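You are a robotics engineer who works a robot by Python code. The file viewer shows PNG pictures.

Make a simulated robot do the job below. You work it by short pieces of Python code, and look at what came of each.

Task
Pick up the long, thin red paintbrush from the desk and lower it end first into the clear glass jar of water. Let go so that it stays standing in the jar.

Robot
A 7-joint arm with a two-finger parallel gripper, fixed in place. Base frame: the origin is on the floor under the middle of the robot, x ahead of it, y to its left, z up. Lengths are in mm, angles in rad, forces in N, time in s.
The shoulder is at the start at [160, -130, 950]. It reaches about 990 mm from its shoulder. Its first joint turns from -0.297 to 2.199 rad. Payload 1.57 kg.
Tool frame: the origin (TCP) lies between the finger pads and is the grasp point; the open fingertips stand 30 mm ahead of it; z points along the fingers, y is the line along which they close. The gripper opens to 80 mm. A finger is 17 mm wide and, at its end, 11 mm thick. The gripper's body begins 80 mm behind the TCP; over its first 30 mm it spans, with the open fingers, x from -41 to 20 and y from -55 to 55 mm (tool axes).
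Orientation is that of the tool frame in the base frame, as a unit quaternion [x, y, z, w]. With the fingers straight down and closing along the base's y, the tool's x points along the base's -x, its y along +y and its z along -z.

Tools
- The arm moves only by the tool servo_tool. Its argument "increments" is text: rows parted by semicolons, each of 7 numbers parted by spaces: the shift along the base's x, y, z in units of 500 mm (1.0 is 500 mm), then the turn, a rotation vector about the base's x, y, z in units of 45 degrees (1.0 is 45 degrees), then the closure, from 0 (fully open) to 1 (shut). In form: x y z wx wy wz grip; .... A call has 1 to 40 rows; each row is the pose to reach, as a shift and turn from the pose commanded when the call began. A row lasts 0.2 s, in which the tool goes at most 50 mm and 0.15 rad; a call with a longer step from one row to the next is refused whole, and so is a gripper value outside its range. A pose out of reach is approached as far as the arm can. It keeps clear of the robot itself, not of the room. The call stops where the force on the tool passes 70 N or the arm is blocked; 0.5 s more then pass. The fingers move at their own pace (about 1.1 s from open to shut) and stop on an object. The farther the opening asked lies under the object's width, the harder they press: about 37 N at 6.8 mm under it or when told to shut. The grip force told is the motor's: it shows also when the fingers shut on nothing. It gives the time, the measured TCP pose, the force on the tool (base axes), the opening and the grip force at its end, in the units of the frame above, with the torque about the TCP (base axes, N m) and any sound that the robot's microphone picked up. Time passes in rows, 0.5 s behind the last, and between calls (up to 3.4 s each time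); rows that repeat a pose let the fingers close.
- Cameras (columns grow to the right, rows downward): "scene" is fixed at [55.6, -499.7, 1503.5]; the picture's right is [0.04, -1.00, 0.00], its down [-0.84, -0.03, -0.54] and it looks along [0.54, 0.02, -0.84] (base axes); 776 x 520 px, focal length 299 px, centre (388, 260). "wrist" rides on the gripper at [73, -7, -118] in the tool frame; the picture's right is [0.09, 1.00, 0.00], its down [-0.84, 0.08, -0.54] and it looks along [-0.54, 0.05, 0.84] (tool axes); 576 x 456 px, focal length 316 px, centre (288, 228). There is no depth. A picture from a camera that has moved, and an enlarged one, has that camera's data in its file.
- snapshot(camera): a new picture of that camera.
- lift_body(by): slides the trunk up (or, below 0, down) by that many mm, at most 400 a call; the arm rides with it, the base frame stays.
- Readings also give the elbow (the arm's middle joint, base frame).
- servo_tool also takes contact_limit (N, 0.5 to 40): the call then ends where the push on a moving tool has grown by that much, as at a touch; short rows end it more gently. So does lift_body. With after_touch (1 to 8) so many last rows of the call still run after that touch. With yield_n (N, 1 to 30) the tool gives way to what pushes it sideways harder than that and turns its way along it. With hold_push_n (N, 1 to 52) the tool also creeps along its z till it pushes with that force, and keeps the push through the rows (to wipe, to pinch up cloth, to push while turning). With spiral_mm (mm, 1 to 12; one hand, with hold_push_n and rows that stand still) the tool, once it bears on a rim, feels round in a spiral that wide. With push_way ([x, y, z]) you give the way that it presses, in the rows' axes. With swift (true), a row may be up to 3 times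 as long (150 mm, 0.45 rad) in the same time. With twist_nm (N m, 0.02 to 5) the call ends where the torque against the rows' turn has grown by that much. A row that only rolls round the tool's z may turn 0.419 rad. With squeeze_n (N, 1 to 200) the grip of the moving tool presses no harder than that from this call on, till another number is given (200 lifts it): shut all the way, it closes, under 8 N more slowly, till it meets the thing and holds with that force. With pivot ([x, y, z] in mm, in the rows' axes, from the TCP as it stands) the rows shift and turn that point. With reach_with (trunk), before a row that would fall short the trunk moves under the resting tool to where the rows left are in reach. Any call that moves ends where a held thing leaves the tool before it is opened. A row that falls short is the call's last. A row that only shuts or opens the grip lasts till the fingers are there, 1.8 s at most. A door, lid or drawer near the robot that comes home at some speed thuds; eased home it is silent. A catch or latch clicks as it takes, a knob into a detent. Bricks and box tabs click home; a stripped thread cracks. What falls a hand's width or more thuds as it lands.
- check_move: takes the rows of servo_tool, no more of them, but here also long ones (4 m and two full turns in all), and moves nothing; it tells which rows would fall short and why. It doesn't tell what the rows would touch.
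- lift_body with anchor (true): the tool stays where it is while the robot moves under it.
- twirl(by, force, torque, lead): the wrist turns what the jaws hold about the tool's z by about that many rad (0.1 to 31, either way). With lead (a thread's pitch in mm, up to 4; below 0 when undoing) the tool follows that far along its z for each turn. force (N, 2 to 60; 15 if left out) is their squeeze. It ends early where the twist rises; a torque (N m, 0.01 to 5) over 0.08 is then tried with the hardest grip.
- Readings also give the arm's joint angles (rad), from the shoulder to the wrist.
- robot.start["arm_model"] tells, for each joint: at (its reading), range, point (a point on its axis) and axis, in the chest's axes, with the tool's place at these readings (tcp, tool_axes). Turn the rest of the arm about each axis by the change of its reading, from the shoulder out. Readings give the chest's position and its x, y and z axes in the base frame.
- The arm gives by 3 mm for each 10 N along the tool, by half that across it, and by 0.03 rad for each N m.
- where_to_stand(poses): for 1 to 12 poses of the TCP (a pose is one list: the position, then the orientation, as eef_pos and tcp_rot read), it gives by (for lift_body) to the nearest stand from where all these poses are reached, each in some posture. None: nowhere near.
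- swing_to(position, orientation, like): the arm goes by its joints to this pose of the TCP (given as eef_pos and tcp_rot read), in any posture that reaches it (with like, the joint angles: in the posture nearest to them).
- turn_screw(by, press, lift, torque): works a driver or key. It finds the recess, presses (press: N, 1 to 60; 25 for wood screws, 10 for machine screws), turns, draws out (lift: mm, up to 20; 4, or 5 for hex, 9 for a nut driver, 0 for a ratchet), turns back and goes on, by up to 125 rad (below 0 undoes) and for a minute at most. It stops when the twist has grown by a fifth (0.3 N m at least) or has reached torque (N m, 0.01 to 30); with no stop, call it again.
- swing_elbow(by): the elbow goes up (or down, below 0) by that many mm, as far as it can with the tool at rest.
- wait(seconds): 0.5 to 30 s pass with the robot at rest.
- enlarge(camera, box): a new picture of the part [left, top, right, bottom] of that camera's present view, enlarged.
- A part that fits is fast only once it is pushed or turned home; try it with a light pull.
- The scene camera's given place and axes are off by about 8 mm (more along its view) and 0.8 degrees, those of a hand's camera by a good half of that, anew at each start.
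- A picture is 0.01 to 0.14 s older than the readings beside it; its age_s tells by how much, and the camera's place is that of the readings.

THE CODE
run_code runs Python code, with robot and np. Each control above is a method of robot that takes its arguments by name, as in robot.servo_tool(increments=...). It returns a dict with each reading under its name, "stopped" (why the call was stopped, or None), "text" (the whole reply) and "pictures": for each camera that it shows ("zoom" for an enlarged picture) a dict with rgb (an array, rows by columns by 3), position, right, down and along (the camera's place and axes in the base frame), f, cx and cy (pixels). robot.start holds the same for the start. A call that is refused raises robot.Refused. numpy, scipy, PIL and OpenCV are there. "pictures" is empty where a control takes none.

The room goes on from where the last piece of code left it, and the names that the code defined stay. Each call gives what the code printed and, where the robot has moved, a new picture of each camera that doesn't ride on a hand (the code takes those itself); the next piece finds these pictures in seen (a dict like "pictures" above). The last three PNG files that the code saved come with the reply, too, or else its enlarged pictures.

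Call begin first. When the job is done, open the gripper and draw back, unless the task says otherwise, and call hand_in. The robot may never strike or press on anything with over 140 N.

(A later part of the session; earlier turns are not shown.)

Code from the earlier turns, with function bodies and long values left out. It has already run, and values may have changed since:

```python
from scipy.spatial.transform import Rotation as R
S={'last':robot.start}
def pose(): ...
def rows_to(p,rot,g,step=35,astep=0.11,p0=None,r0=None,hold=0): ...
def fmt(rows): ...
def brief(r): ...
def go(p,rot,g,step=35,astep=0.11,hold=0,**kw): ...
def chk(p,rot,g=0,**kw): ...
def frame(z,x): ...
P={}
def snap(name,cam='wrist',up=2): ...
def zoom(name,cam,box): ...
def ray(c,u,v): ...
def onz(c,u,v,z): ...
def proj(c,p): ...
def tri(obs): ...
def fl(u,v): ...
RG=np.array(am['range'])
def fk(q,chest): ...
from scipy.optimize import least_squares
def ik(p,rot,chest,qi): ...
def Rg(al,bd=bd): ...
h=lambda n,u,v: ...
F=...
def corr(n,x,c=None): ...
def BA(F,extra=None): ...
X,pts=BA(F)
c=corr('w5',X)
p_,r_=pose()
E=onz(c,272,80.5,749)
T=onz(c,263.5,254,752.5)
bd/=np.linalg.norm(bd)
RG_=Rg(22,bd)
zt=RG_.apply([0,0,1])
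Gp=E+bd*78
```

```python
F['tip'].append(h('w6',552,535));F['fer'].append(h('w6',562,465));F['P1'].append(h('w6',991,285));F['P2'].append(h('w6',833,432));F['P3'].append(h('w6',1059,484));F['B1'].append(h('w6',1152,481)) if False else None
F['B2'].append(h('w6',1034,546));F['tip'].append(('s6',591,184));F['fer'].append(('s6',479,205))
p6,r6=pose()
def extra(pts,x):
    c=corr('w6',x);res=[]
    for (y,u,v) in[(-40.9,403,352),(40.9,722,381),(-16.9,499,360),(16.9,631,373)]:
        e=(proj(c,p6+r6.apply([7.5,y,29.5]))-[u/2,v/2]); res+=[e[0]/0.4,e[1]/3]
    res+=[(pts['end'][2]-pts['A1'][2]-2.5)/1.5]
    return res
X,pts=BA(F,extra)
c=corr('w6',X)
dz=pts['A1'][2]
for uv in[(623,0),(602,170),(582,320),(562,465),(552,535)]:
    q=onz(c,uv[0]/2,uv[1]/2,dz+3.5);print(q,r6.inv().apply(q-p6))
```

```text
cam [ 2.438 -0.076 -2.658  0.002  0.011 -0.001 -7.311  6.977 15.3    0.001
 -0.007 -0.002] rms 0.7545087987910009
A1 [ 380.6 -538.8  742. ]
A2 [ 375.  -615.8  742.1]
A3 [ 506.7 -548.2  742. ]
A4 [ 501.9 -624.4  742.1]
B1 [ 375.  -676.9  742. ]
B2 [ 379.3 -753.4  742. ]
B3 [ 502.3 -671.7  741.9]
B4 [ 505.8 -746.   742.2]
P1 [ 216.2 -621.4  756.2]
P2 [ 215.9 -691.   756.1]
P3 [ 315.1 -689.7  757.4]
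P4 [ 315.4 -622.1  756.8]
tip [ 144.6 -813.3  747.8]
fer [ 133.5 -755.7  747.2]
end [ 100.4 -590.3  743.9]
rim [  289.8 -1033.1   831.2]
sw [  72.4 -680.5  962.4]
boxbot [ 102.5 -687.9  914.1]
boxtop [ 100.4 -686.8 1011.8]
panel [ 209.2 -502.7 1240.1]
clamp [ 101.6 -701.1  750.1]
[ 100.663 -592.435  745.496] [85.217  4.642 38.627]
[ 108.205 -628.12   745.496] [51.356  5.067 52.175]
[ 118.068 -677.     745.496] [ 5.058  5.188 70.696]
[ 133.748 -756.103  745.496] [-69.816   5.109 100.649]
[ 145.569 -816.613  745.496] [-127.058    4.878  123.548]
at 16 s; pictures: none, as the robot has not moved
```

```python
E=pts['end'];Gp=E+bd*78;Gp[2]=745.5
tg=Gp-zt*30;print(tg)
go(tg+[0,0,14],RG_,0.68,step=12,hold=1)
p_,_=pose()
go([tg[0],tg[1],tg[2]-6],RG_,0.68,step=1.5,contact_limit=3)
snap('w7')
```

```text
[ 113.407 -655.742  773.316]
{'stopped': None, 't': 17.2, 'eef_pos': [114.3, -653.9, 788.4], 'tcp_rot': [0.622, 0.759, -0.123, 0.151], 'wrist_force': [0.2, 0.8, 0.2], 'torque': [-0.01, 0.0, -0.02], 'opening': 25.2, 'grasp_force': 0.0, 'joint angles': [0.958, 0.384, -0.925, 1.986, 0.773, 0.686, -0.974], 'elbow': [236.7, -288.7, 1174.7], 'chest position': [160.5, -0.7, 809.1]}
{'stopped': "stopped in row 14: the force on the tool changed by as much as was asked; the commanded pose now lies on the row's line, as far along as the tool got", 't': 20.4, 'eef_pos': [115.0, -655.2, 771.1], 'tcp_rot': [0.622, 0.759, -0.123, 0.146], 'wrist_force': [0.5, 0.7, 0.5], 'torque': [0.0, -0.01, -0.03], 'opening': 25.1, 'grasp_force': 0.8, 'joint angles': [0.986, 0.41, -0.89, 1.998, 0.81, 0.656, -1.007], 'elbow': [237.8, -300.4, 1168.5], 'chest position': [160.5, -0.6, 809.1]}
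  >> stopped in row 14: the force on the tool changed by as much as was asked; the commanded pose now lies on the row's line, as far along as the tool got
at 20 s; pictures: scene, w7.png
```

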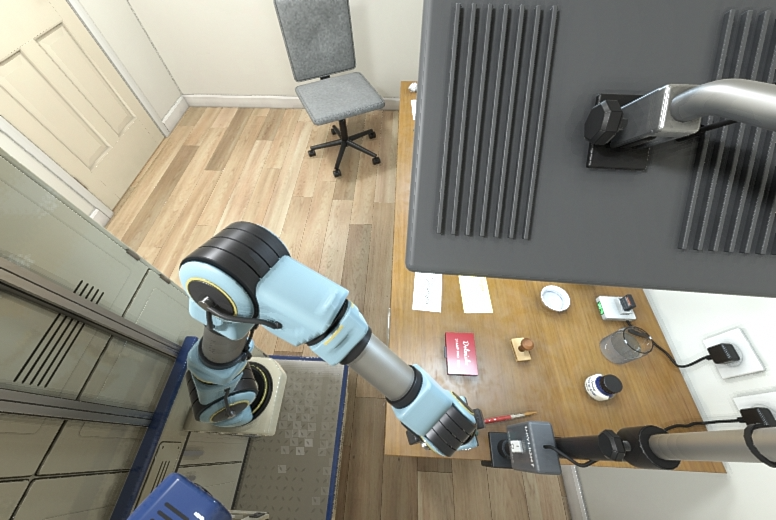

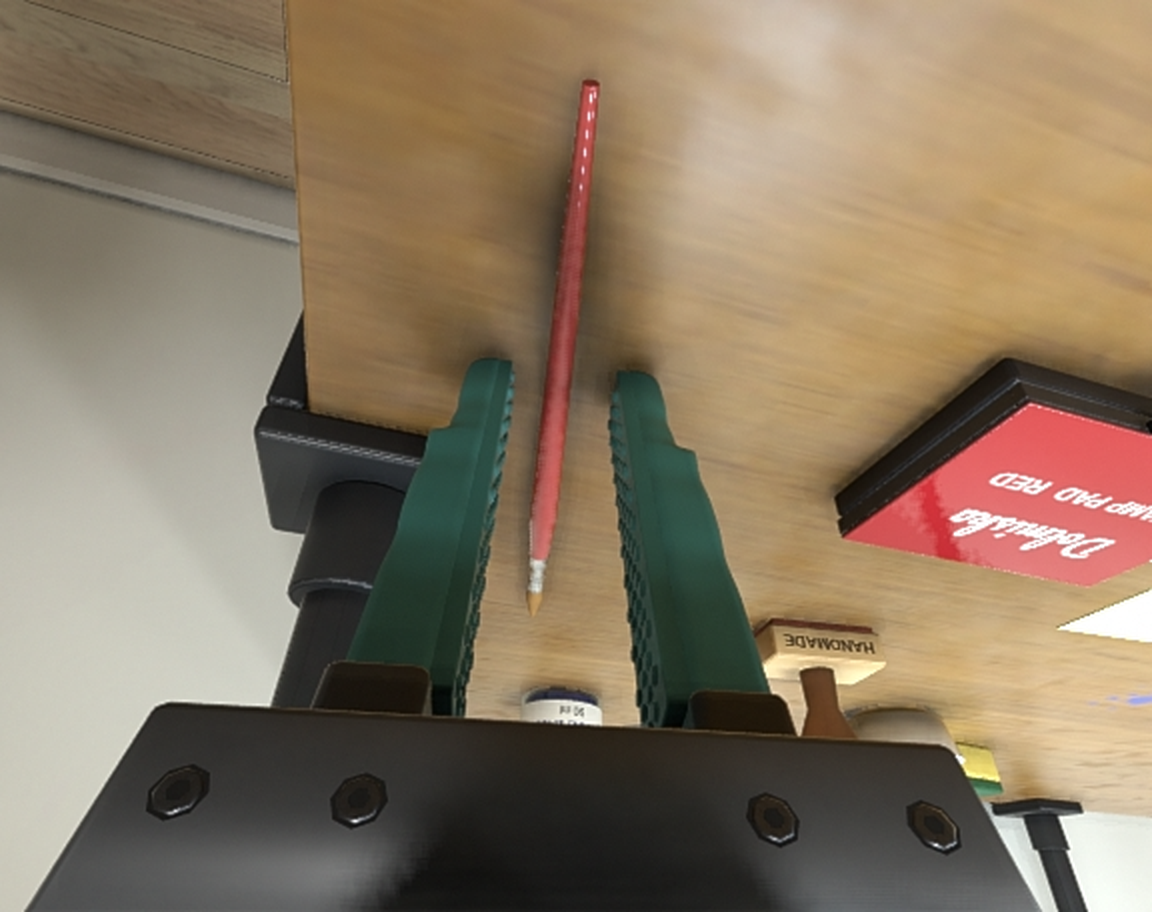

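```python
p_,r_=pose()
r=robot.servo_tool(increments=fmt([[-0.8/500,0,0,0,0,0,0.68]]+[[-0.8/500,0,0,0,0,0,1.0]]*8),squeeze_n=20);S['last']=r;brief(r)
snap('w8')
```

```text
{'stopped': None, 't': 23.3, 'eef_pos': [113.2, -655.3, 771.2], 'tcp_rot': [0.622, 0.76, -0.123, 0.146], 'wrist_force': [0.2, 0.0, 1.5], 'torque': [-0.03, 0.01, 0.03], 'opening': 5.2, 'grasp_force': 19.3, 'joint angles': [0.99, 0.41, -0.89, 1.998, 0.806, 0.66, -1.007], 'elbow': [238.6, -298.7, 1171.9], 'chest position': [160.5, -0.6, 809.1]}
at 23 s; pictures: scene, w8.png
```

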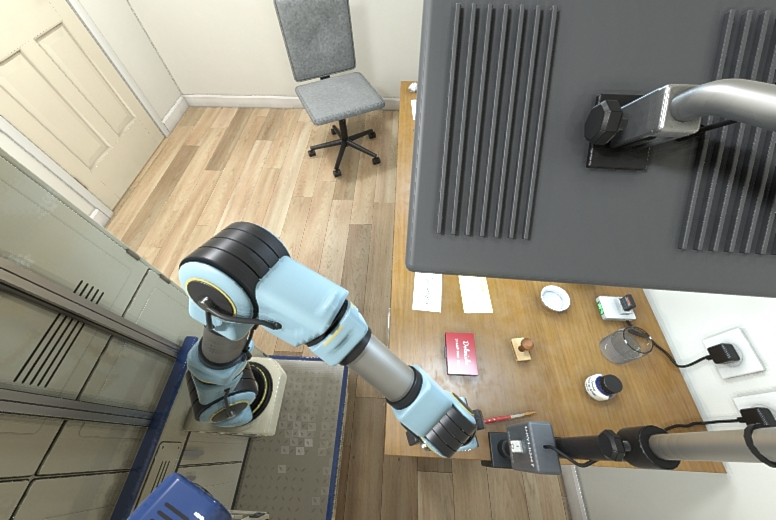

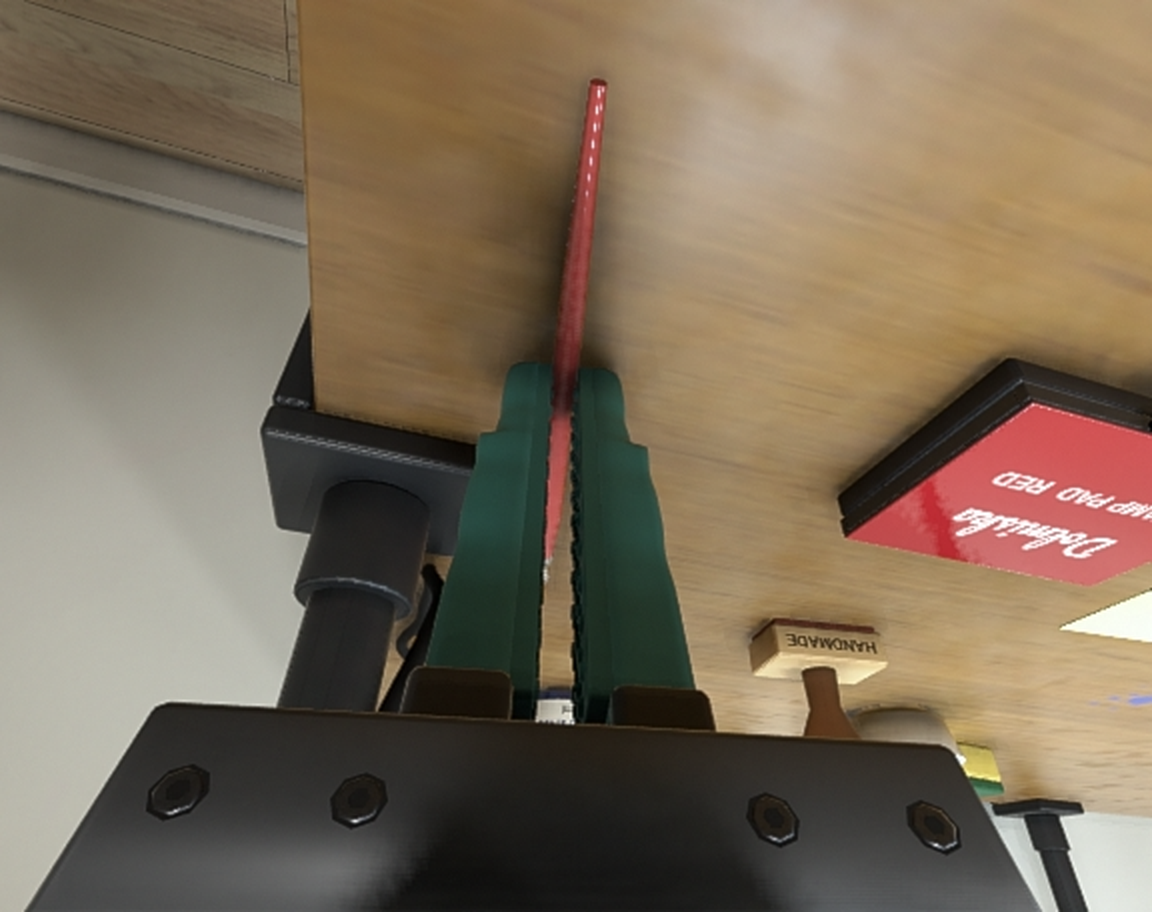

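```python
pg,rg=pose()
go(pg+[3,12,40],rg,1,step=6)
snap('w9')
zoom('s9','scene',[400,370,580,490])
```

```text
{'stopped': None, 't': 25.2, 'eef_pos': [115.3, -642.9, 812.2], 'tcp_rot': [0.622, 0.759, -0.123, 0.146], 'wrist_force': [-0.2, -0.6, 0.4], 'torque': [0.0, 0.01, 0.01], 'opening': 5.2, 'grasp_force': 19.4, 'joint angles': [0.895, 0.328, -0.976, 1.979, 0.67, 0.714, -0.883], 'elbow': [233.3, -269.9, 1182.6], 'chest position': [160.5, -0.6, 809.1]}
at 25 s; pictures: scene, w9.png, s9.png
```

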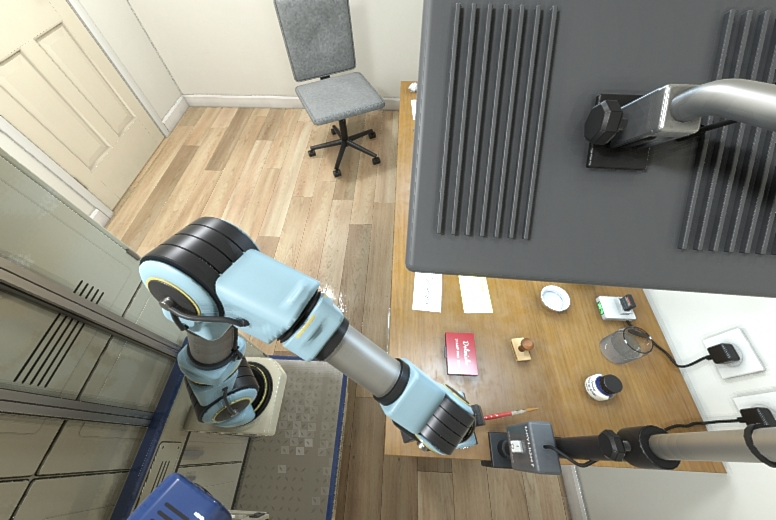

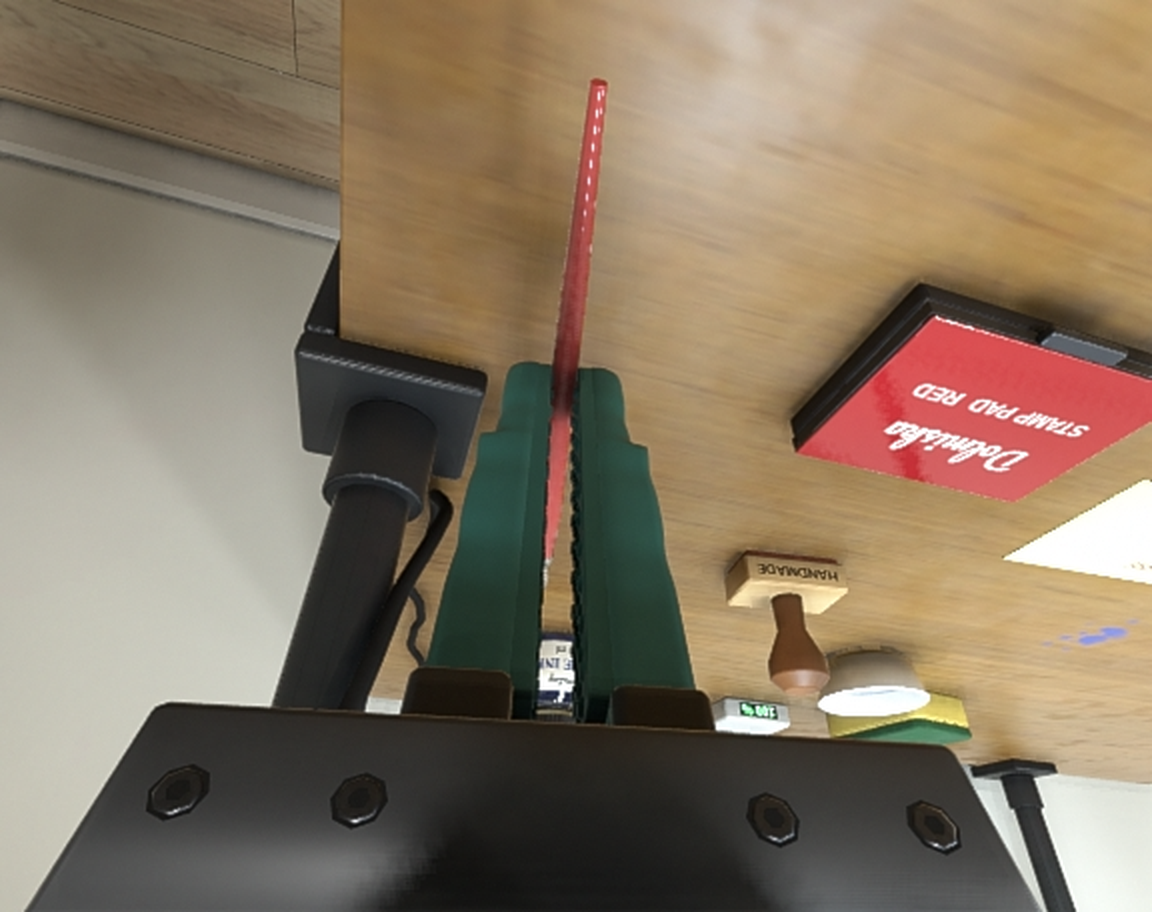

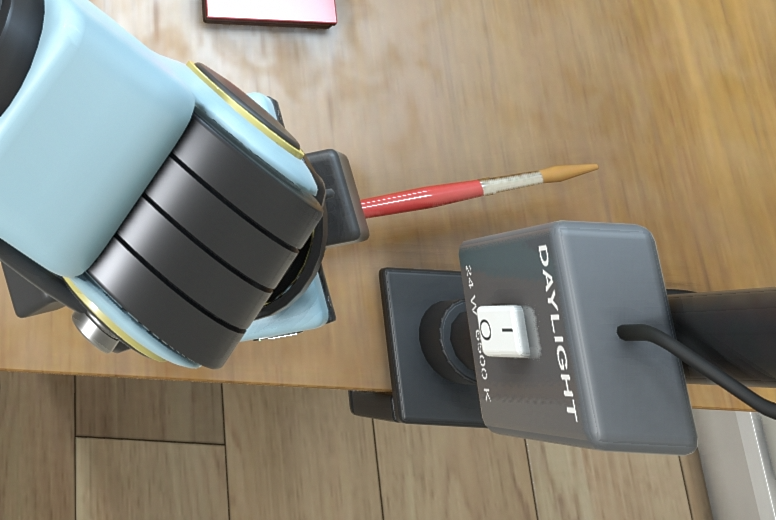

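```python
tip_t=rg.inv().apply(np.array([144.6,-813.3,745.8])-pg);end_t=rg.inv().apply(np.array([100.4,-590.3,742.0])-pg)
tip_t[1]=0;end_t[1]=0
b_t=(tip_t-end_t)/np.linalg.norm(tip_t-end_t);print(tip_t,end_t,b_t,np.linalg.norm(tip_t-end_t))
go([135,-625,860],rg,1,step=15)
go([300,-640,880],rg,1,step=25)
def Rt(pitch,roll,head=8):
    a=np.radians(pitch);hh=np.radians(head);hd=np.array([np.sin(hh),-np.cos(hh),0])
    return frame(hd*np.cos(a)-np.array([0,0,np.sin(a)]),-hd*np.sin(a)-np.array([0,0,np.cos(a)]))*R.from_rotvec([0,0,np.radians(roll)])
PAN=np.array([[200+200*s,y,1222+155*s] for s in np.linspace(0,1,15) for y in np.linspace(-495,-840,25)])
BOX=np.array([[x,y,z] for x in(35,70,104) for y in(-680,-720,-770) for z in np.linspace(910,1200,15)])
def clear(q,ch):
    J,t,r=fk(q,ch);seg=[(J[1],J[3],60),(J[3],J[4],70),(J[4],J[5],50),(J[5],t-r.apply([0,0,80]),60),(t+r.apply([73,-7,-125]),t+r.apply([73,-7,-120]),30),(t+r.apply(tip_t),t+r.apply(end_t),4)]
    out=[]
    for O in(PAN,BOX):
        m=1e9
        for a,b,rad in seg:
            L=a+np.linspace(0,1,15)[:,None]*(b-a);m=min(m,np.linalg.norm(L[:,None]-O[None],axis=2).min()-rad)
        out.append(round(m))
    return out
def ik2(p,rot,chest,qi):
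    def f(q):
        pts_,t,r=fk(q,chest); return np.r_[(t-p),300*(r*rot.inv()).as_rotvec(),3*(q-qi)]
    s=least_squares(f,np.clip(qi,RG[:,0]+1e-3,RG[:,1]-1e-3),bounds=(RG[:,0],RG[:,1])); return s.x,np.linalg.norm(s.fun[:6])
def sim(way,cz=None):
    l=S['last'];q=np.array(l['joint angles']);ch=np.array(l['chest position']);p0,r0=pose()
    if cz: ch[2]=cz
    for p,r in way:
        p=np.array(p,float);w=(r*r0.inv()).as_rotvec();mc=[1e9,1e9];mt=1e9
        for s in np.linspace(0,1,9)[1:]:
            pp=p0+(p-p0)*s;rr=R.from_rotvec(w*s)*r0;q,e=ik2(pp,rr,ch,q);mc=np.minimum(mc,clear(q,ch));mt=min(mt,(pp+rr.apply(tip_t))[2])
        print(p,q.round(2),round(e,1),'elbow',fk(q,ch)[0][3].round(),'clear',mc,'tip',(p+r.apply(tip_t)).round(),round(mt));p0,r0=p,r
way=[([360,-720,900],Rt(35,20,12)),([370,-800,920],Rt(25,90,12)),([360,-900,990],Rt(20,140,12)),([345,-1000,1000],Rt(20,160,10)),([345,-1000,900],Rt(20,160,10))]
sim(way);sim(way,770)
```

```text
[-139.846    0.      83.894] [72.362  0.     2.257] [-0.933  0.     0.359] 227.36924588306331
{'stopped': None, 't': 26.4, 'eef_pos': [135.3, -626.0, 860.1], 'tcp_rot': [0.622, 0.76, -0.123, 0.145], 'wrist_force': [-0.6, -0.6, -0.5], 'torque': [0.0, 0.03, 0.0], 'opening': 5.2, 'grasp_force': 19.8, 'joint angles': [0.71, 0.209, -1.084, 1.96, 0.468, 0.766, -0.668], 'elbow': [213.7, -221.0, 1199.2], 'chest position': [160.5, -0.6, 809.1]}
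{'stopped': None, 't': 28.4, 'eef_pos': [301.6, -641.9, 879.5], 'tcp_rot': [0.622, 0.76, -0.124, 0.145], 'wrist_force': [-0.5, -0.5, -0.4], 'torque': [0.0, -0.01, 0.0], 'opening': 5.2, 'grasp_force': 19.0, 'joint angles': [0.372, 0.309, -1.11, 1.827, 0.394, 0.813, -0.257], 'elbow': [276.5, -213.7, 1188.5], 'chest position': [160.5, -0.6, 808.9]}
[ 360. -720.  900.] [ 0.58  0.26 -0.72  1.95  0.8   0.05 -0.26] 0.1 elbow [ 257. -225. 1191.] clear [ 86. 147.] tip [ 343. -871.  960.] 868
[ 370. -800.  920.] [ 1.4   0.36  0.22  1.78  0.94 -0.23  0.64] 0.0 elbow [ 198. -305. 1173.] clear [ 50. 173.] tip [ 249. -903.  885.] 885
[ 360. -900.  990.] [ 1.48  0.53  0.28  1.37  1.7  -0.16  0.66] 0.1 elbow [ 192. -364. 1139.] clear [ 19. 142.] tip [ 281. -960.  861.] 861
[  345. -1000.  1000.] [ 1.59  0.87  0.62  0.82  2.07 -0.42  0.31] 0.0 elbow [ 177. -459. 1046.] clear [20. 82.] tip [  304. -1042.   848.] 848
[  345. -1000.   900.] [ 1.42  0.84  0.14  1.05  1.85 -0.11  0.86] 0.1 elbow [ 215. -452. 1049.] clear [75. 82.] tip [  304. -1042.   748.] 748
[ 360. -720.  900.] [ 0.36  0.27 -0.99  1.89  0.66  0.17 -0.1 ] 0.0 elbow [ 269. -206. 1153.] clear [ 92. 147.] tip [ 343. -871.  960.] 868
[ 370. -800.  920.] [ 1.09  0.32 -0.17  1.72  1.27 -0.08  0.4 ] 0.1 elbow [ 229. -279. 1141.] clear [ 86. 173.] tip [ 249. -903.  885.] 885
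[ 360. -900.  990.] [ 0.81  0.61 -0.83  1.29  1.29  0.31  1.53] 0.0 elbow [ 313. -334. 1085.] clear [ 84. 153.] tip [ 281. -960.  861.] 861
[  345. -1000.  1000.] [ 1.05  0.96 -1.03  0.67  1.2   0.58  2.37] 0.0 elbow [ 300. -445.  984.] clear [111. 145.] tip [  304. -1042.   848.] 848
[  345. -1000.   900.] [ 1.01  0.92 -0.79  0.98  1.43  0.33  1.91] 0.0 elbow [ 315. -433.  991.] clear [131. 145.] tip [  304. -1042.   748.] 748
at 28 s; pictures: scene
```

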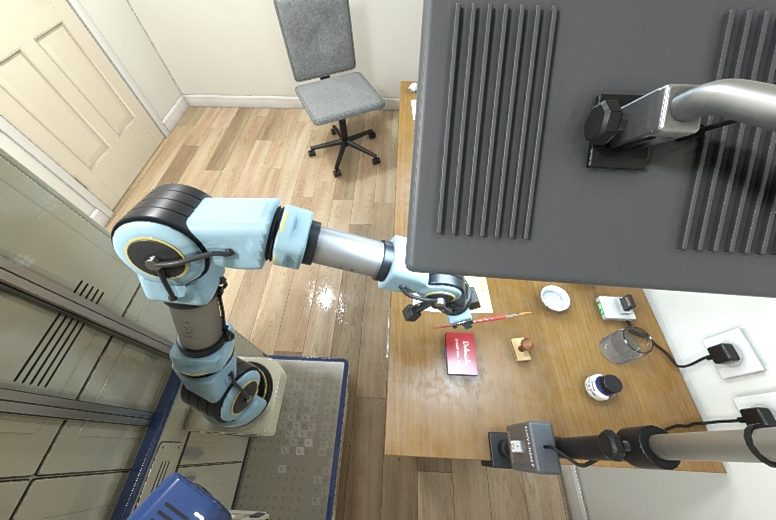

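```python
r=robot.lift_body(by=-40,anchor=True);S['last']=r;brief(r)
def cl():
    l=S['last'];p,r=pose();print('clear',clear(np.array(l['joint angles']),np.array(l['chest position'])),'tip',(p+r.apply(tip_t)).round(1))
cl()
chk(*way[0],g=1)
go(*way[0],1,step=20,astep=0.07);cl()
chk(*way[1],g=1)
```

```text
{'stopped': None, 't': 29.7, 'eef_pos': [301.6, -641.4, 880.8], 'tcp_rot': [0.622, 0.759, -0.124, 0.145], 'wrist_force': [-0.5, 0.5, -0.4], 'torque': [0.03, 0.02, 0.03], 'opening': 5.2, 'grasp_force': 19.3, 'joint angles': [0.332, 0.279, -1.154, 1.745, 0.34, 0.913, -0.209], 'elbow': [265.4, -202.7, 1152.8], 'chest position': [160.5, -0.9, 769.3]}
clear [88, 144] tip [ 332.8 -799.4  855.4]
every row is in reach
{'stopped': None, 't': 32.2, 'eef_pos': [360.9, -721.1, 898.6], 'tcp_rot': [0.669, 0.583, -0.221, 0.406], 'wrist_force': [0.1, 0.1, -0.7], 'torque': [-0.01, 0.01, 0.01], 'opening': 5.2, 'grasp_force': 19.6, 'joint angles': [0.377, 0.265, -0.969, 1.888, 0.67, 0.169, -0.115], 'elbow': [268.4, -205.6, 1153.2], 'chest position': [160.5, -0.9, 769.3]}
clear [135, 181] tip [ 344.5 -872.1  958. ]
every row is in reach
at 32 s; pictures: scene
```

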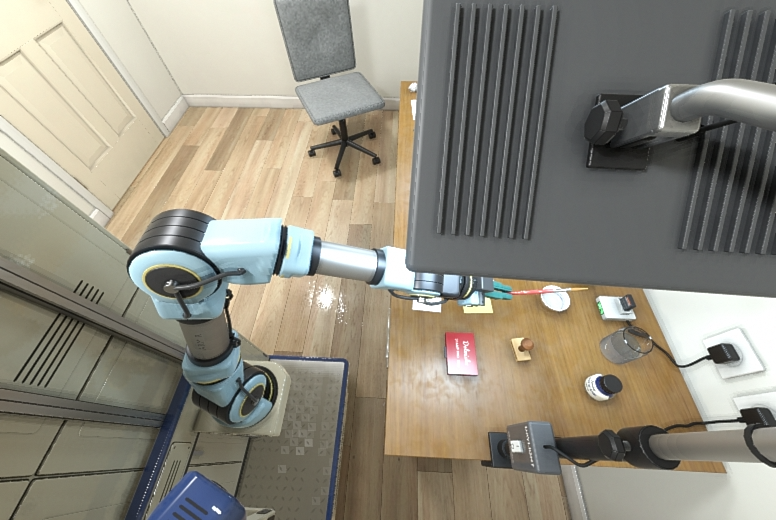

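```python
go([380,-800,935],Rt(25,90,12),1,step=20,astep=0.07);cl()
snap('w10')
chk([370,-880,1000],Rt(22,150,12),g=1)
```

```text
{'stopped': None, 't': 36.2, 'eef_pos': [378.9, -799.0, 935.9], 'tcp_rot': [0.839, 0.088, 0.057, 0.534], 'wrist_force': [0.5, -0.6, -0.5], 'torque': [0.0, 0.0, -0.02], 'opening': 5.2, 'grasp_force': 19.4, 'joint angles': [0.597, 0.401, -0.812, 1.682, 1.381, 0.131, 0.454], 'elbow': [295.8, -254.3, 1130.5], 'chest position': [160.7, -1.8, 769.4]}
clear [121, 183] tip [ 258.  -902.5  900.2]
every row is in reach
at 36 s; pictures: scene, w10.png
```

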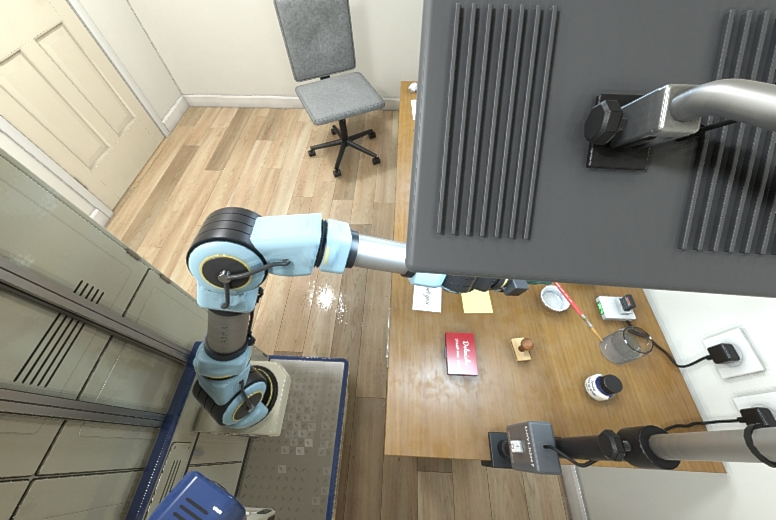

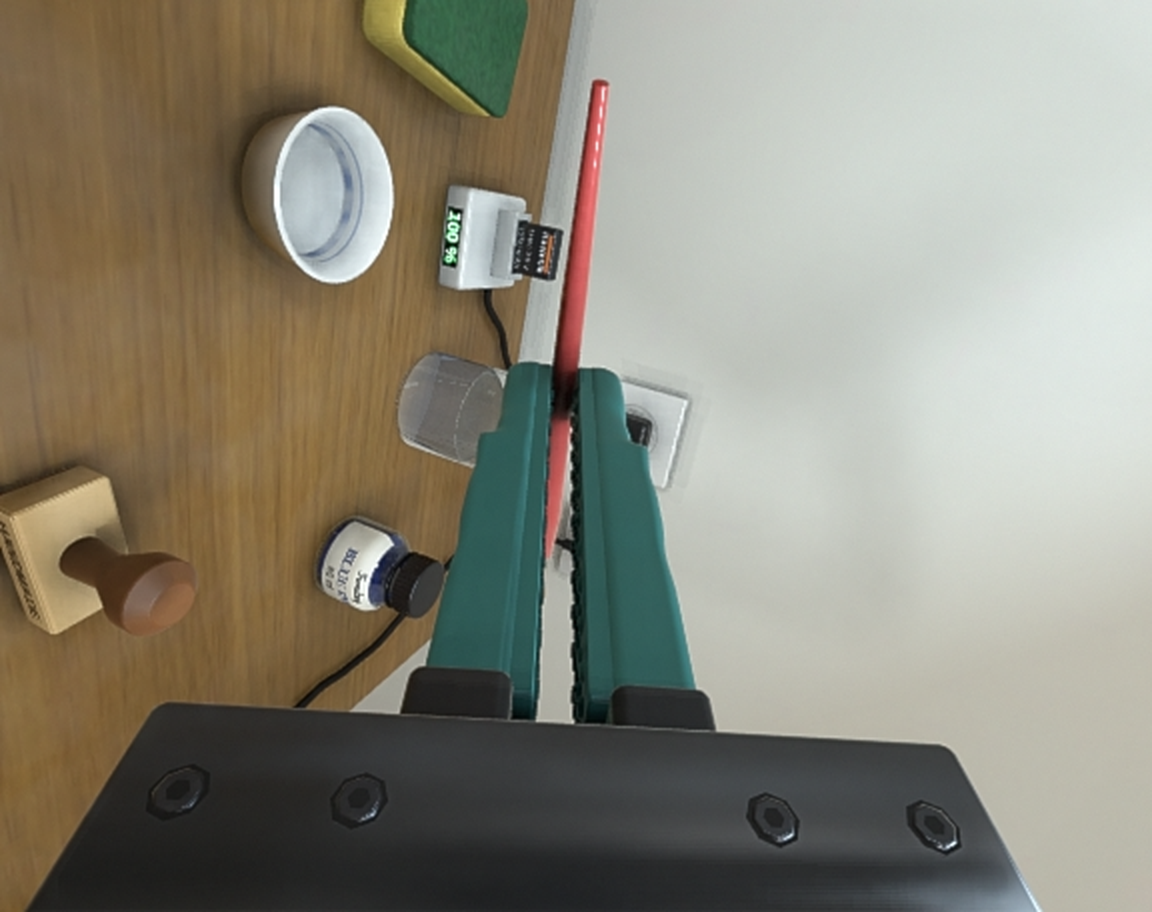

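```python
zoom('s10','scene',[540,260,690,410])
S10=pose()
go([375,-880,1010],Rt(22,150,12),1,step=20,astep=0.07);cl()
snap('w11')
zoom('s11','scene',[540,260,690,410]);S11=pose()
```

```text
{'stopped': None, 't': 40.2, 'eef_pos': [375.1, -880.6, 1009.4], 'tcp_rot': [0.76, -0.335, 0.326, 0.453], 'wrist_force': [-0.3, 0.3, -0.4], 'torque': [0.0, -0.01, 0.01], 'opening': 5.2, 'grasp_force': 19.9, 'joint angles': [0.644, 0.682, -1.136, 1.267, 1.304, 0.483, 1.847], 'elbow': [353.4, -320.1, 1069.8], 'chest position': [160.7, -1.9, 769.4]}
clear [120, 167] tip [ 312.4 -926.7  866.1]
at 40 s; pictures: scene, s10.png, w11.png, s11.png
```

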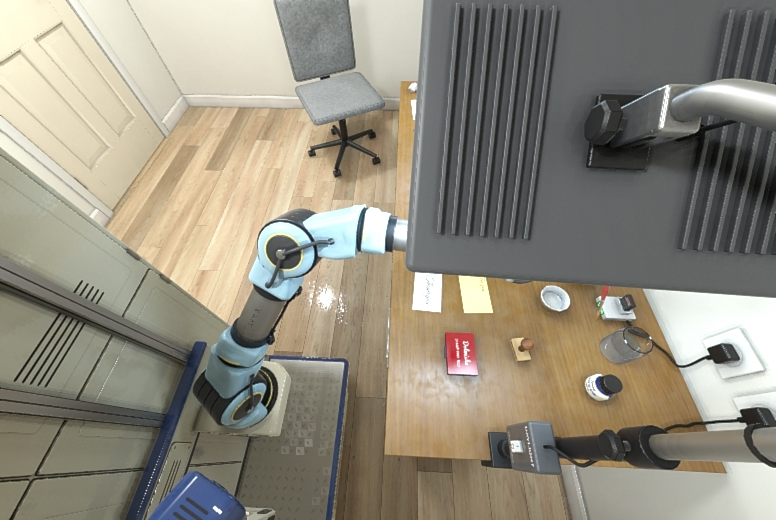

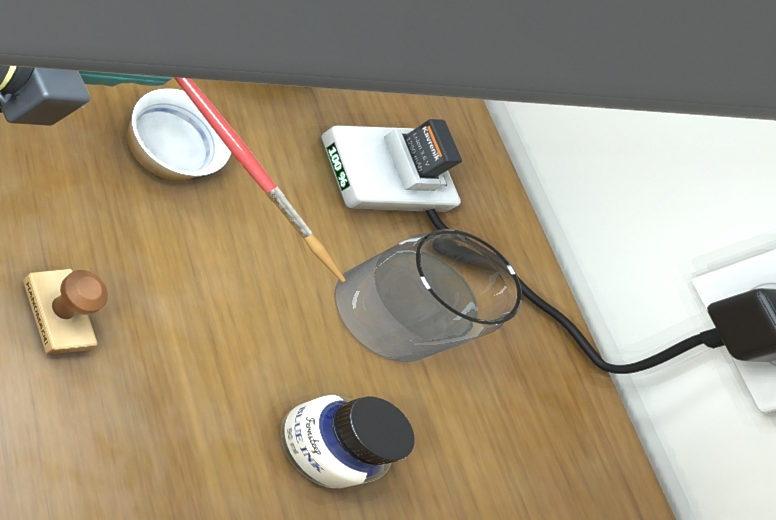

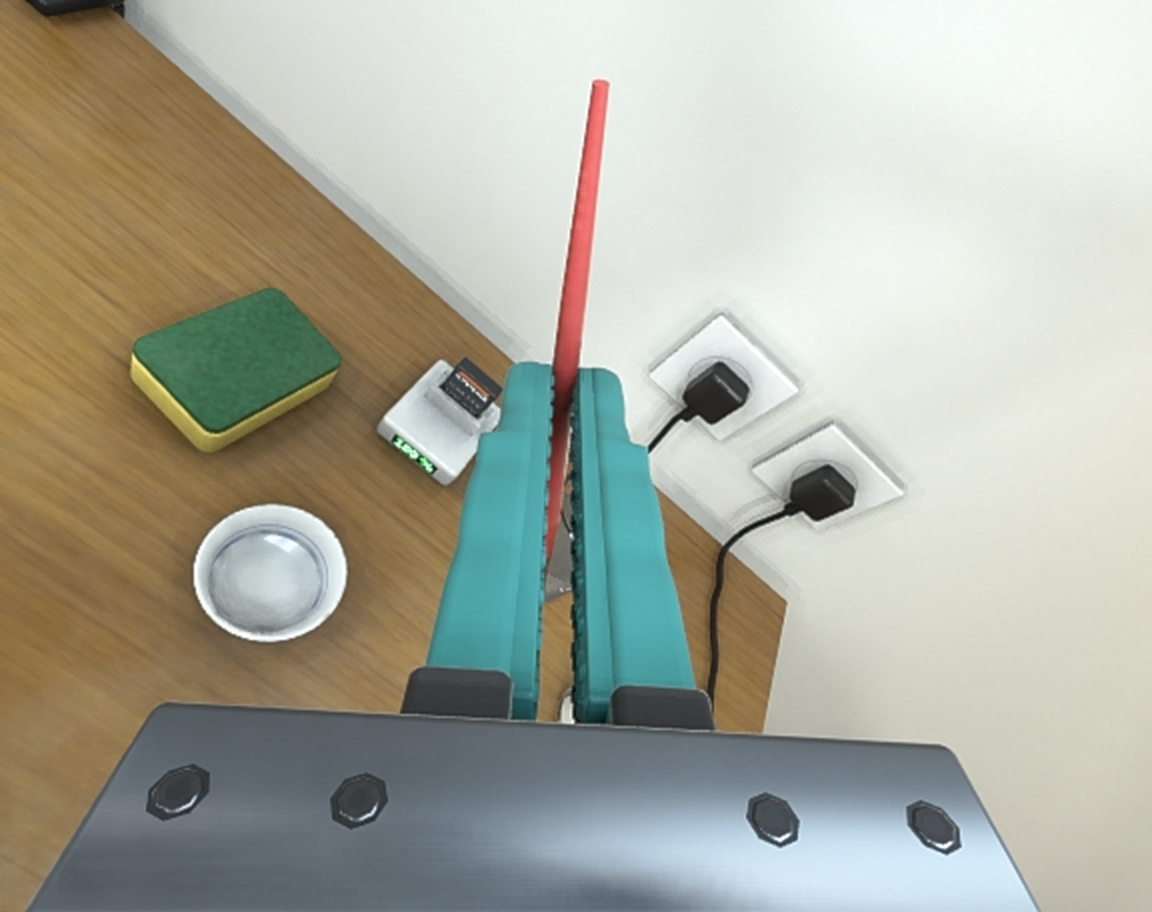

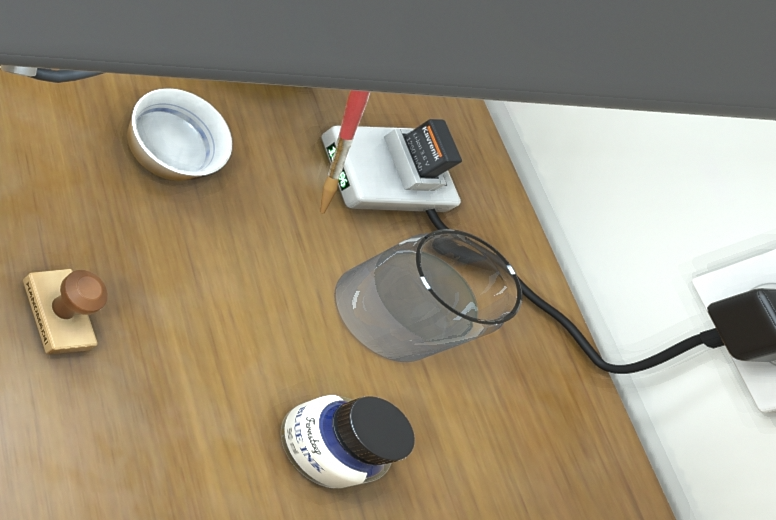

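```python
for n,(p_,r_),uv in(('s10',S10,(344,281)),('s11',S11,(322,213)),):
    print(n,proj(corr(n,X),p_+r_.apply(tip_t)),uv)
F['batA']=[('s11',443,120),h('w11',463,358),h('w10',562,229)]
F['batB']=[('s11',462,161),h('w11',502,387),h('w10',558,280),('w4z',431,304)]
F['dish']=[('s11',182,133),h('w11',270,572),h('w10',334,195)]
F['cap']=[('s11',380,429),h('w10',425,588),('w4z',82,225)]
F['knob']=[('s11',88,288),h('w10',165,598),('w4z',266,94)]
F['tip10']=[('s10',344,281)]*2;F['tip11']=[('s11',322,213)]*2
def extra2(pts,x):
    res=extra(pts,x);res+=[(pts['A1'][2]-740.5)/1]
    return res
F2={k:v for k,v in F.items() if not k.startswith('tip1')}
def extra3(pts,x):
    res=extra2(pts,x)
    tt=rg.inv().apply(pts['tip']-pg);tt[1]=0
    for n,(p_,r_),uv in(('s10',S10,(344,281)),('s11',S11,(322,213)),):
        c=corr(n,x);res+=list((proj(c,p_+r_.apply(tt))-uv)*316/c['f']/1.0)
    return res
X,pts=BA(F2,extra3)
tip_t=rg.inv().apply(pts['tip']-pg);print(tip_t);tip_t[1]=0
for n,(p_,r_),uv in(('s10',S10,(344,281)),('s11',S11,(322,213)),):
    print(n,proj(corr(n,X),p_+r_.apply(tip_t)),uv)
obs=[('s11',u,v) for u,v in[(417,258),(445,230),(522,296),(492,324),(425,283),(511,269),(480,240),(455,312)]]+[('w4z',u,v) for u,v in[(211,319),(330,326),(272,309),(270,335)]]
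def fr(x):
    th=np.linspace(0,2*np.pi,720);C=np.c_[x[0]+x[3]*np.cos(th),x[1]+x[3]*np.sin(th),x[2]+0*th];out=[]
    for n,u,v in obs:
        o,d=ray(corr(n,X),u,v);out.append(np.linalg.norm(np.cross(C-o,d),axis=1).min())
    return out
s_=least_squares(fr,[290,-1033,830,29],diff_step=1e-4);print(s_.x,s_.fun)
```

```text
s10 [341.791 283.913] (344, 281)
s11 [319.17  216.306] (322, 213)
cam [ 2.269 -0.235 -2.254  0.004  0.013 -0.002 -5.073  7.558 16.386  0.001
 -0.011 -0.002] rms 0.7806786891631473
A1 [ 380.5 -538.9  740.7]
A2 [ 375.1 -615.6  740.8]
A3 [ 506.8 -547.9  740.7]
A4 [ 502.1 -624.   740.7]
B1 [ 375.2 -676.6  740.8]
B2 [ 379.5 -752.8  740.8]
B3 [ 502.6 -671.3  740.6]
B4 [ 506.  -745.3  740.8]
P1 [ 216.3 -621.2  755.5]
P2 [ 216.  -690.8  755.3]
P3 [ 315.2 -689.2  756.4]
P4 [ 315.4 -621.7  756.1]
tip [ 145.  -812.7  746.6]
fer [ 133.8 -755.4  746.1]
end [ 100.4 -590.5  742.6]
rim [  290.5 -1032.    829.7]
sw [  72.7 -680.8  961.4]
boxbot [ 102.8 -688.   913.1]
boxtop [ 100.7 -687.2 1010.8]
panel [ 209.  -504.  1239.4]
clamp [ 101.7 -700.8  749.2]
batA [  415.8 -1081.3   802.5]
batB [  383.5 -1082.    804.6]
dish [ 415.7 -909.8  768.5]
cap [ 200.5 -959.4  806.4]
knob [ 280.9 -799.8  804.1]
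[-139.654    0.328   82.936]
s10 [343.387 283.557] (344, 281)
s11 [321.204 215.765] (322, 213)
[  290.581 -1031.442   830.071    30.125] [0.059 0.289 0.366 0.212 0.257 0.628 0.384 0.508 0.251 0.364 0.132 0.125]
at 40 s; pictures: none, as the robot has not moved
```

```python
JC=np.array([290.6,-1031.5,830.])
b_t=(tip_t-end_t)/np.linalg.norm(tip_t-end_t)
Rf=Rt(22,160,10);bw=Rf.apply(b_t);print(bw,np.degrees(np.arccos(-bw[2])))
def tcp_for(ztip,Rf,zc=795):
    bw=Rf.apply(b_t);tp=np.array([JC[0],JC[1],zc])+bw*(ztip-zc)/bw[2];return tp-Rf.apply(tip_t)
print(tcp_for(855,Rf),tcp_for(746,Rf))
sim([(tcp_for(855,Rf),Rf),(tcp_for(746,Rf),Rf)])
r=chk(tcp_for(855,Rf),Rf,g=1)
if 'every row' in r['text']:
    go(tcp_for(855,Rf),Rf,1,step=12,astep=0.04);cl()
    snap('w12');zoom('s12','scene',[570,280,690,390])
    p_,r_=pose();print(proj(corr('s12',X),p_+r_.apply(tip_t)))
```

```text
[-0.315 -0.056 -0.948] 18.642310552739268
[ 352.748 -992.329 1007.744] [ 316.55  -998.8    898.744]
[ 352.748 -992.329 1007.744] [ 1.03  0.99 -1.18  0.64  1.28  0.68  2.42] 0.0 elbow [ 307. -446.  979.] clear [114. 153.] tip [  311. -1028.   855.] 855
[ 316.55  -998.8    898.744] [ 0.99  0.95 -0.95  1.    1.55  0.46  1.88] 0.0 elbow [ 320. -436.  984.] clear [122. 118.] tip [  274. -1034.   746.] 746
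every row is in reach
{'stopped': None, 't': 42.7, 'eef_pos': [352.3, -990.3, 1009.2], 'tcp_rot': [0.717, -0.415, 0.361, 0.428], 'wrist_force': [1.1, 0.4, -0.1], 'torque': [0.01, 0.01, 0.02], 'opening': 5.2, 'grasp_force': 19.5, 'joint angles': [1.035, 0.988, -1.176, 0.627, 1.274, 0.684, 2.431], 'elbow': [304.4, -445.1, 980.4], 'chest position': [160.7, -2.0, 769.9]}
clear [112, 153] tip [  310.6 -1026.1   856.3]
[437.054 220.125]
at 43 s; pictures: scene, w12.png, s12.png
```

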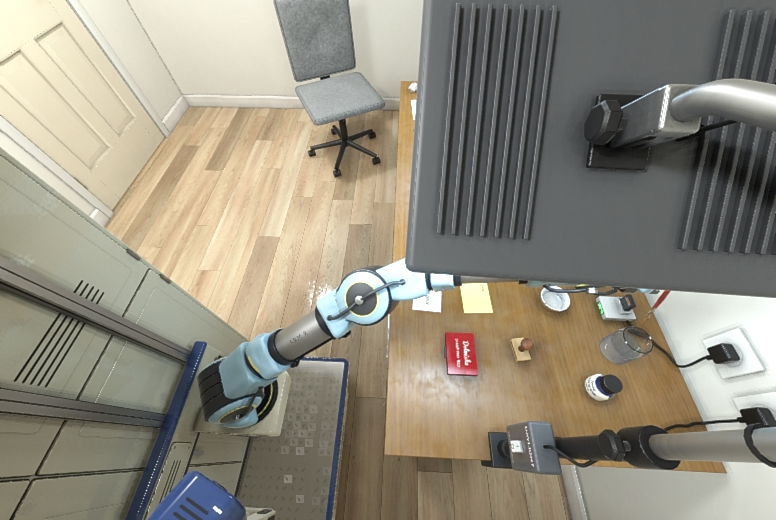

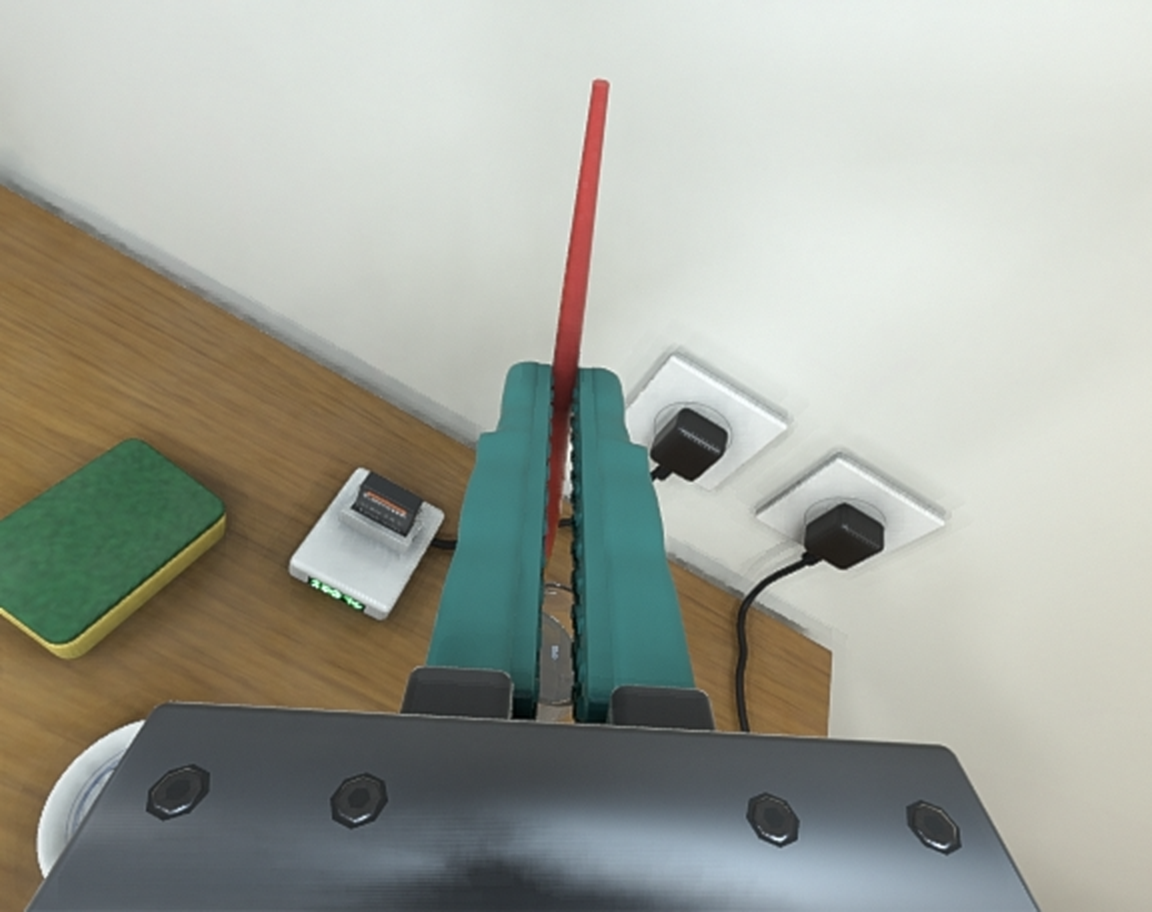

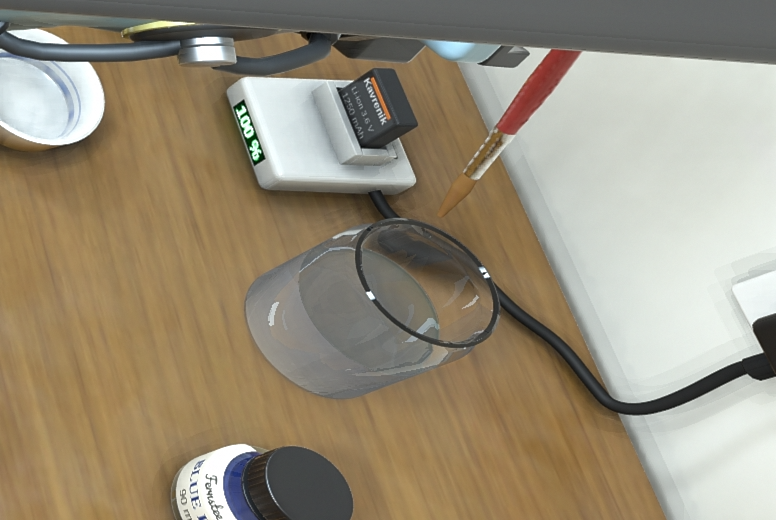

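```python
go(tcp_for(795,Rf),Rf,1,step=4,contact_limit=2.5);cl()
snap('w13');zoom('s13','scene',[570,280,690,390])
p_,r_=pose();print(proj(corr('s13',X),p_+r_.apply(tip_t)))
```

```text
{'stopped': None, 't': 46.5, 'eef_pos': [332.0, -996.8, 947.3], 'tcp_rot': [0.717, -0.415, 0.361, 0.428], 'wrist_force': [0.5, 0.2, 0.1], 'torque': [-0.01, 0.03, 0.0], 'opening': 5.2, 'grasp_force': 19.0, 'joint angles': [0.993, 0.977, -1.077, 0.852, 1.421, 0.555, 2.147], 'elbow': [321.5, -438.3, 978.9], 'chest position': [159.4, -0.6, 770.7]}
clear [150, 131] tip [  290.3 -1032.6   794.4]
[378.638 305.264]
at 47 s; pictures: scene, w13.png, s13.png
```

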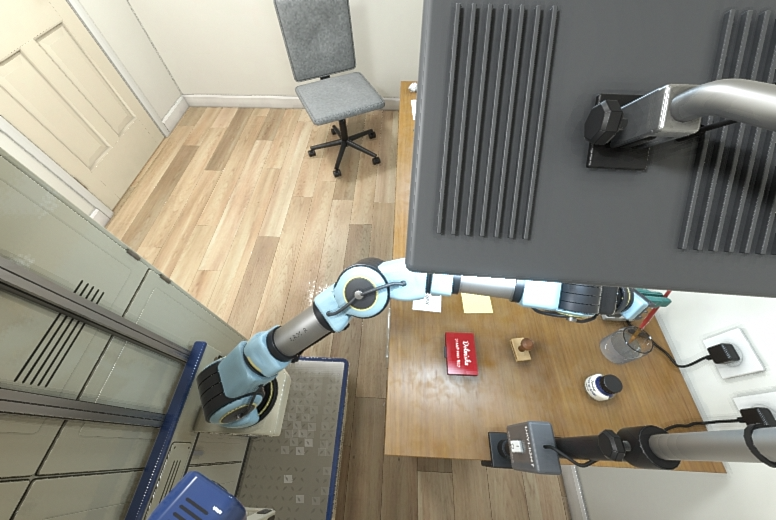

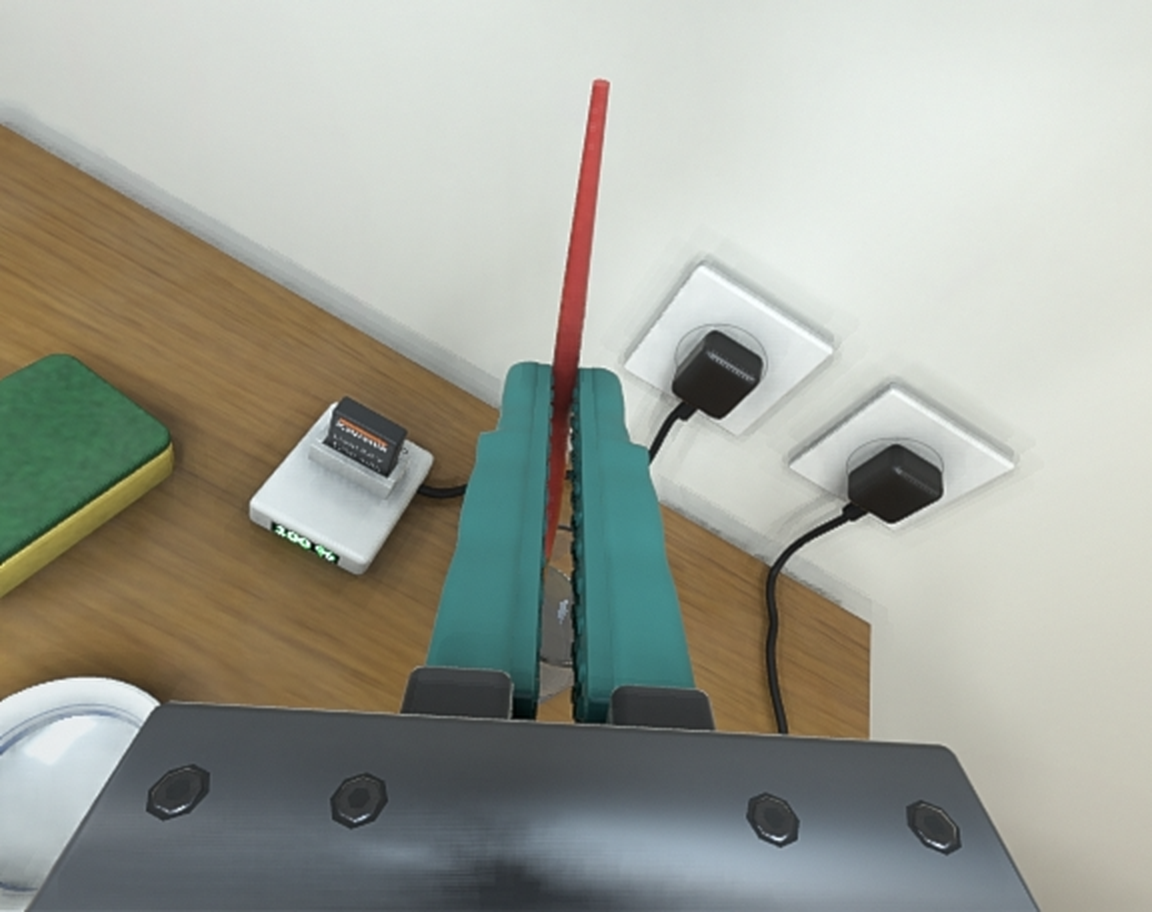

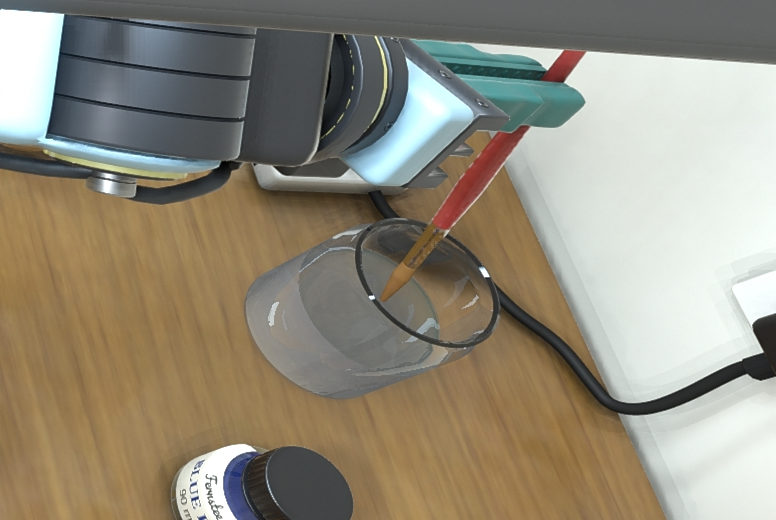

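```python
Rf2=Rt(22,155,10);bw=Rf2.apply(b_t);print(bw,np.degrees(np.arccos(-bw[2])))
r=go(tcp_for(757,Rf2,790),Rf2,1,step=4,astep=0.02,contact_limit=2.5);cl()
zoom('s14','scene',[570,280,690,390])
if not r['stopped']:
    p_,r_=pose()
    t=tcp_for(748,Rf2,790);t[2]-=7
    r=go(t,Rf2,1,step=0.8,contact_limit=1.5);cl()
snap('w15');zoom('s15','scene',[570,280,690,390])
```

```text
[-0.387 -0.081 -0.919] 23.277367023907008
{'stopped': None, 't': 49.3, 'eef_pos': [330.2, -996.8, 904.1], 'tcp_rot': [0.737, -0.383, 0.34, 0.442], 'wrist_force': [-0.5, -0.6, 0.9], 'torque': [-0.01, -0.03, -0.02], 'opening': 5.2, 'grasp_force': 19.3, 'joint angles': [0.977, 0.967, -0.981, 0.967, 1.503, 0.468, 1.883], 'elbow': [323.6, -434.7, 983.1], 'chest position': [159.4, -0.6, 770.7]}
clear [185, 131] tip [  277.2 -1035.5   755.5]
{'stopped': "stopped in row 20: the force on the tool changed by as much as was asked; the commanded pose now lies on the row's line, as far along as the tool got", 't': 53.8, 'eef_pos': [325.0, -994.0, 893.2], 'tcp_rot': [0.736, -0.383, 0.34, 0.442], 'wrist_force': [-0.6, -1.0, 0.4], 'torque': [-0.03, 0.01, -0.03], 'opening': 5.2, 'grasp_force': 19.1, 'joint angles': [0.981, 0.955, -0.944, 1.009, 1.548, 0.442, 1.801], 'elbow': [323.0, -431.2, 984.9], 'chest position': [159.4, -0.6, 770.7]}
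  >> stopped in row 20: the force on the tool changed by as much as was asked; the commanded pose now lies on the row's line, as far along as the tool got
clear [184, 125] tip [  272.1 -1032.8   744.6]
at 54 s; pictures: scene, s14.png, w15.png, s15.png
```

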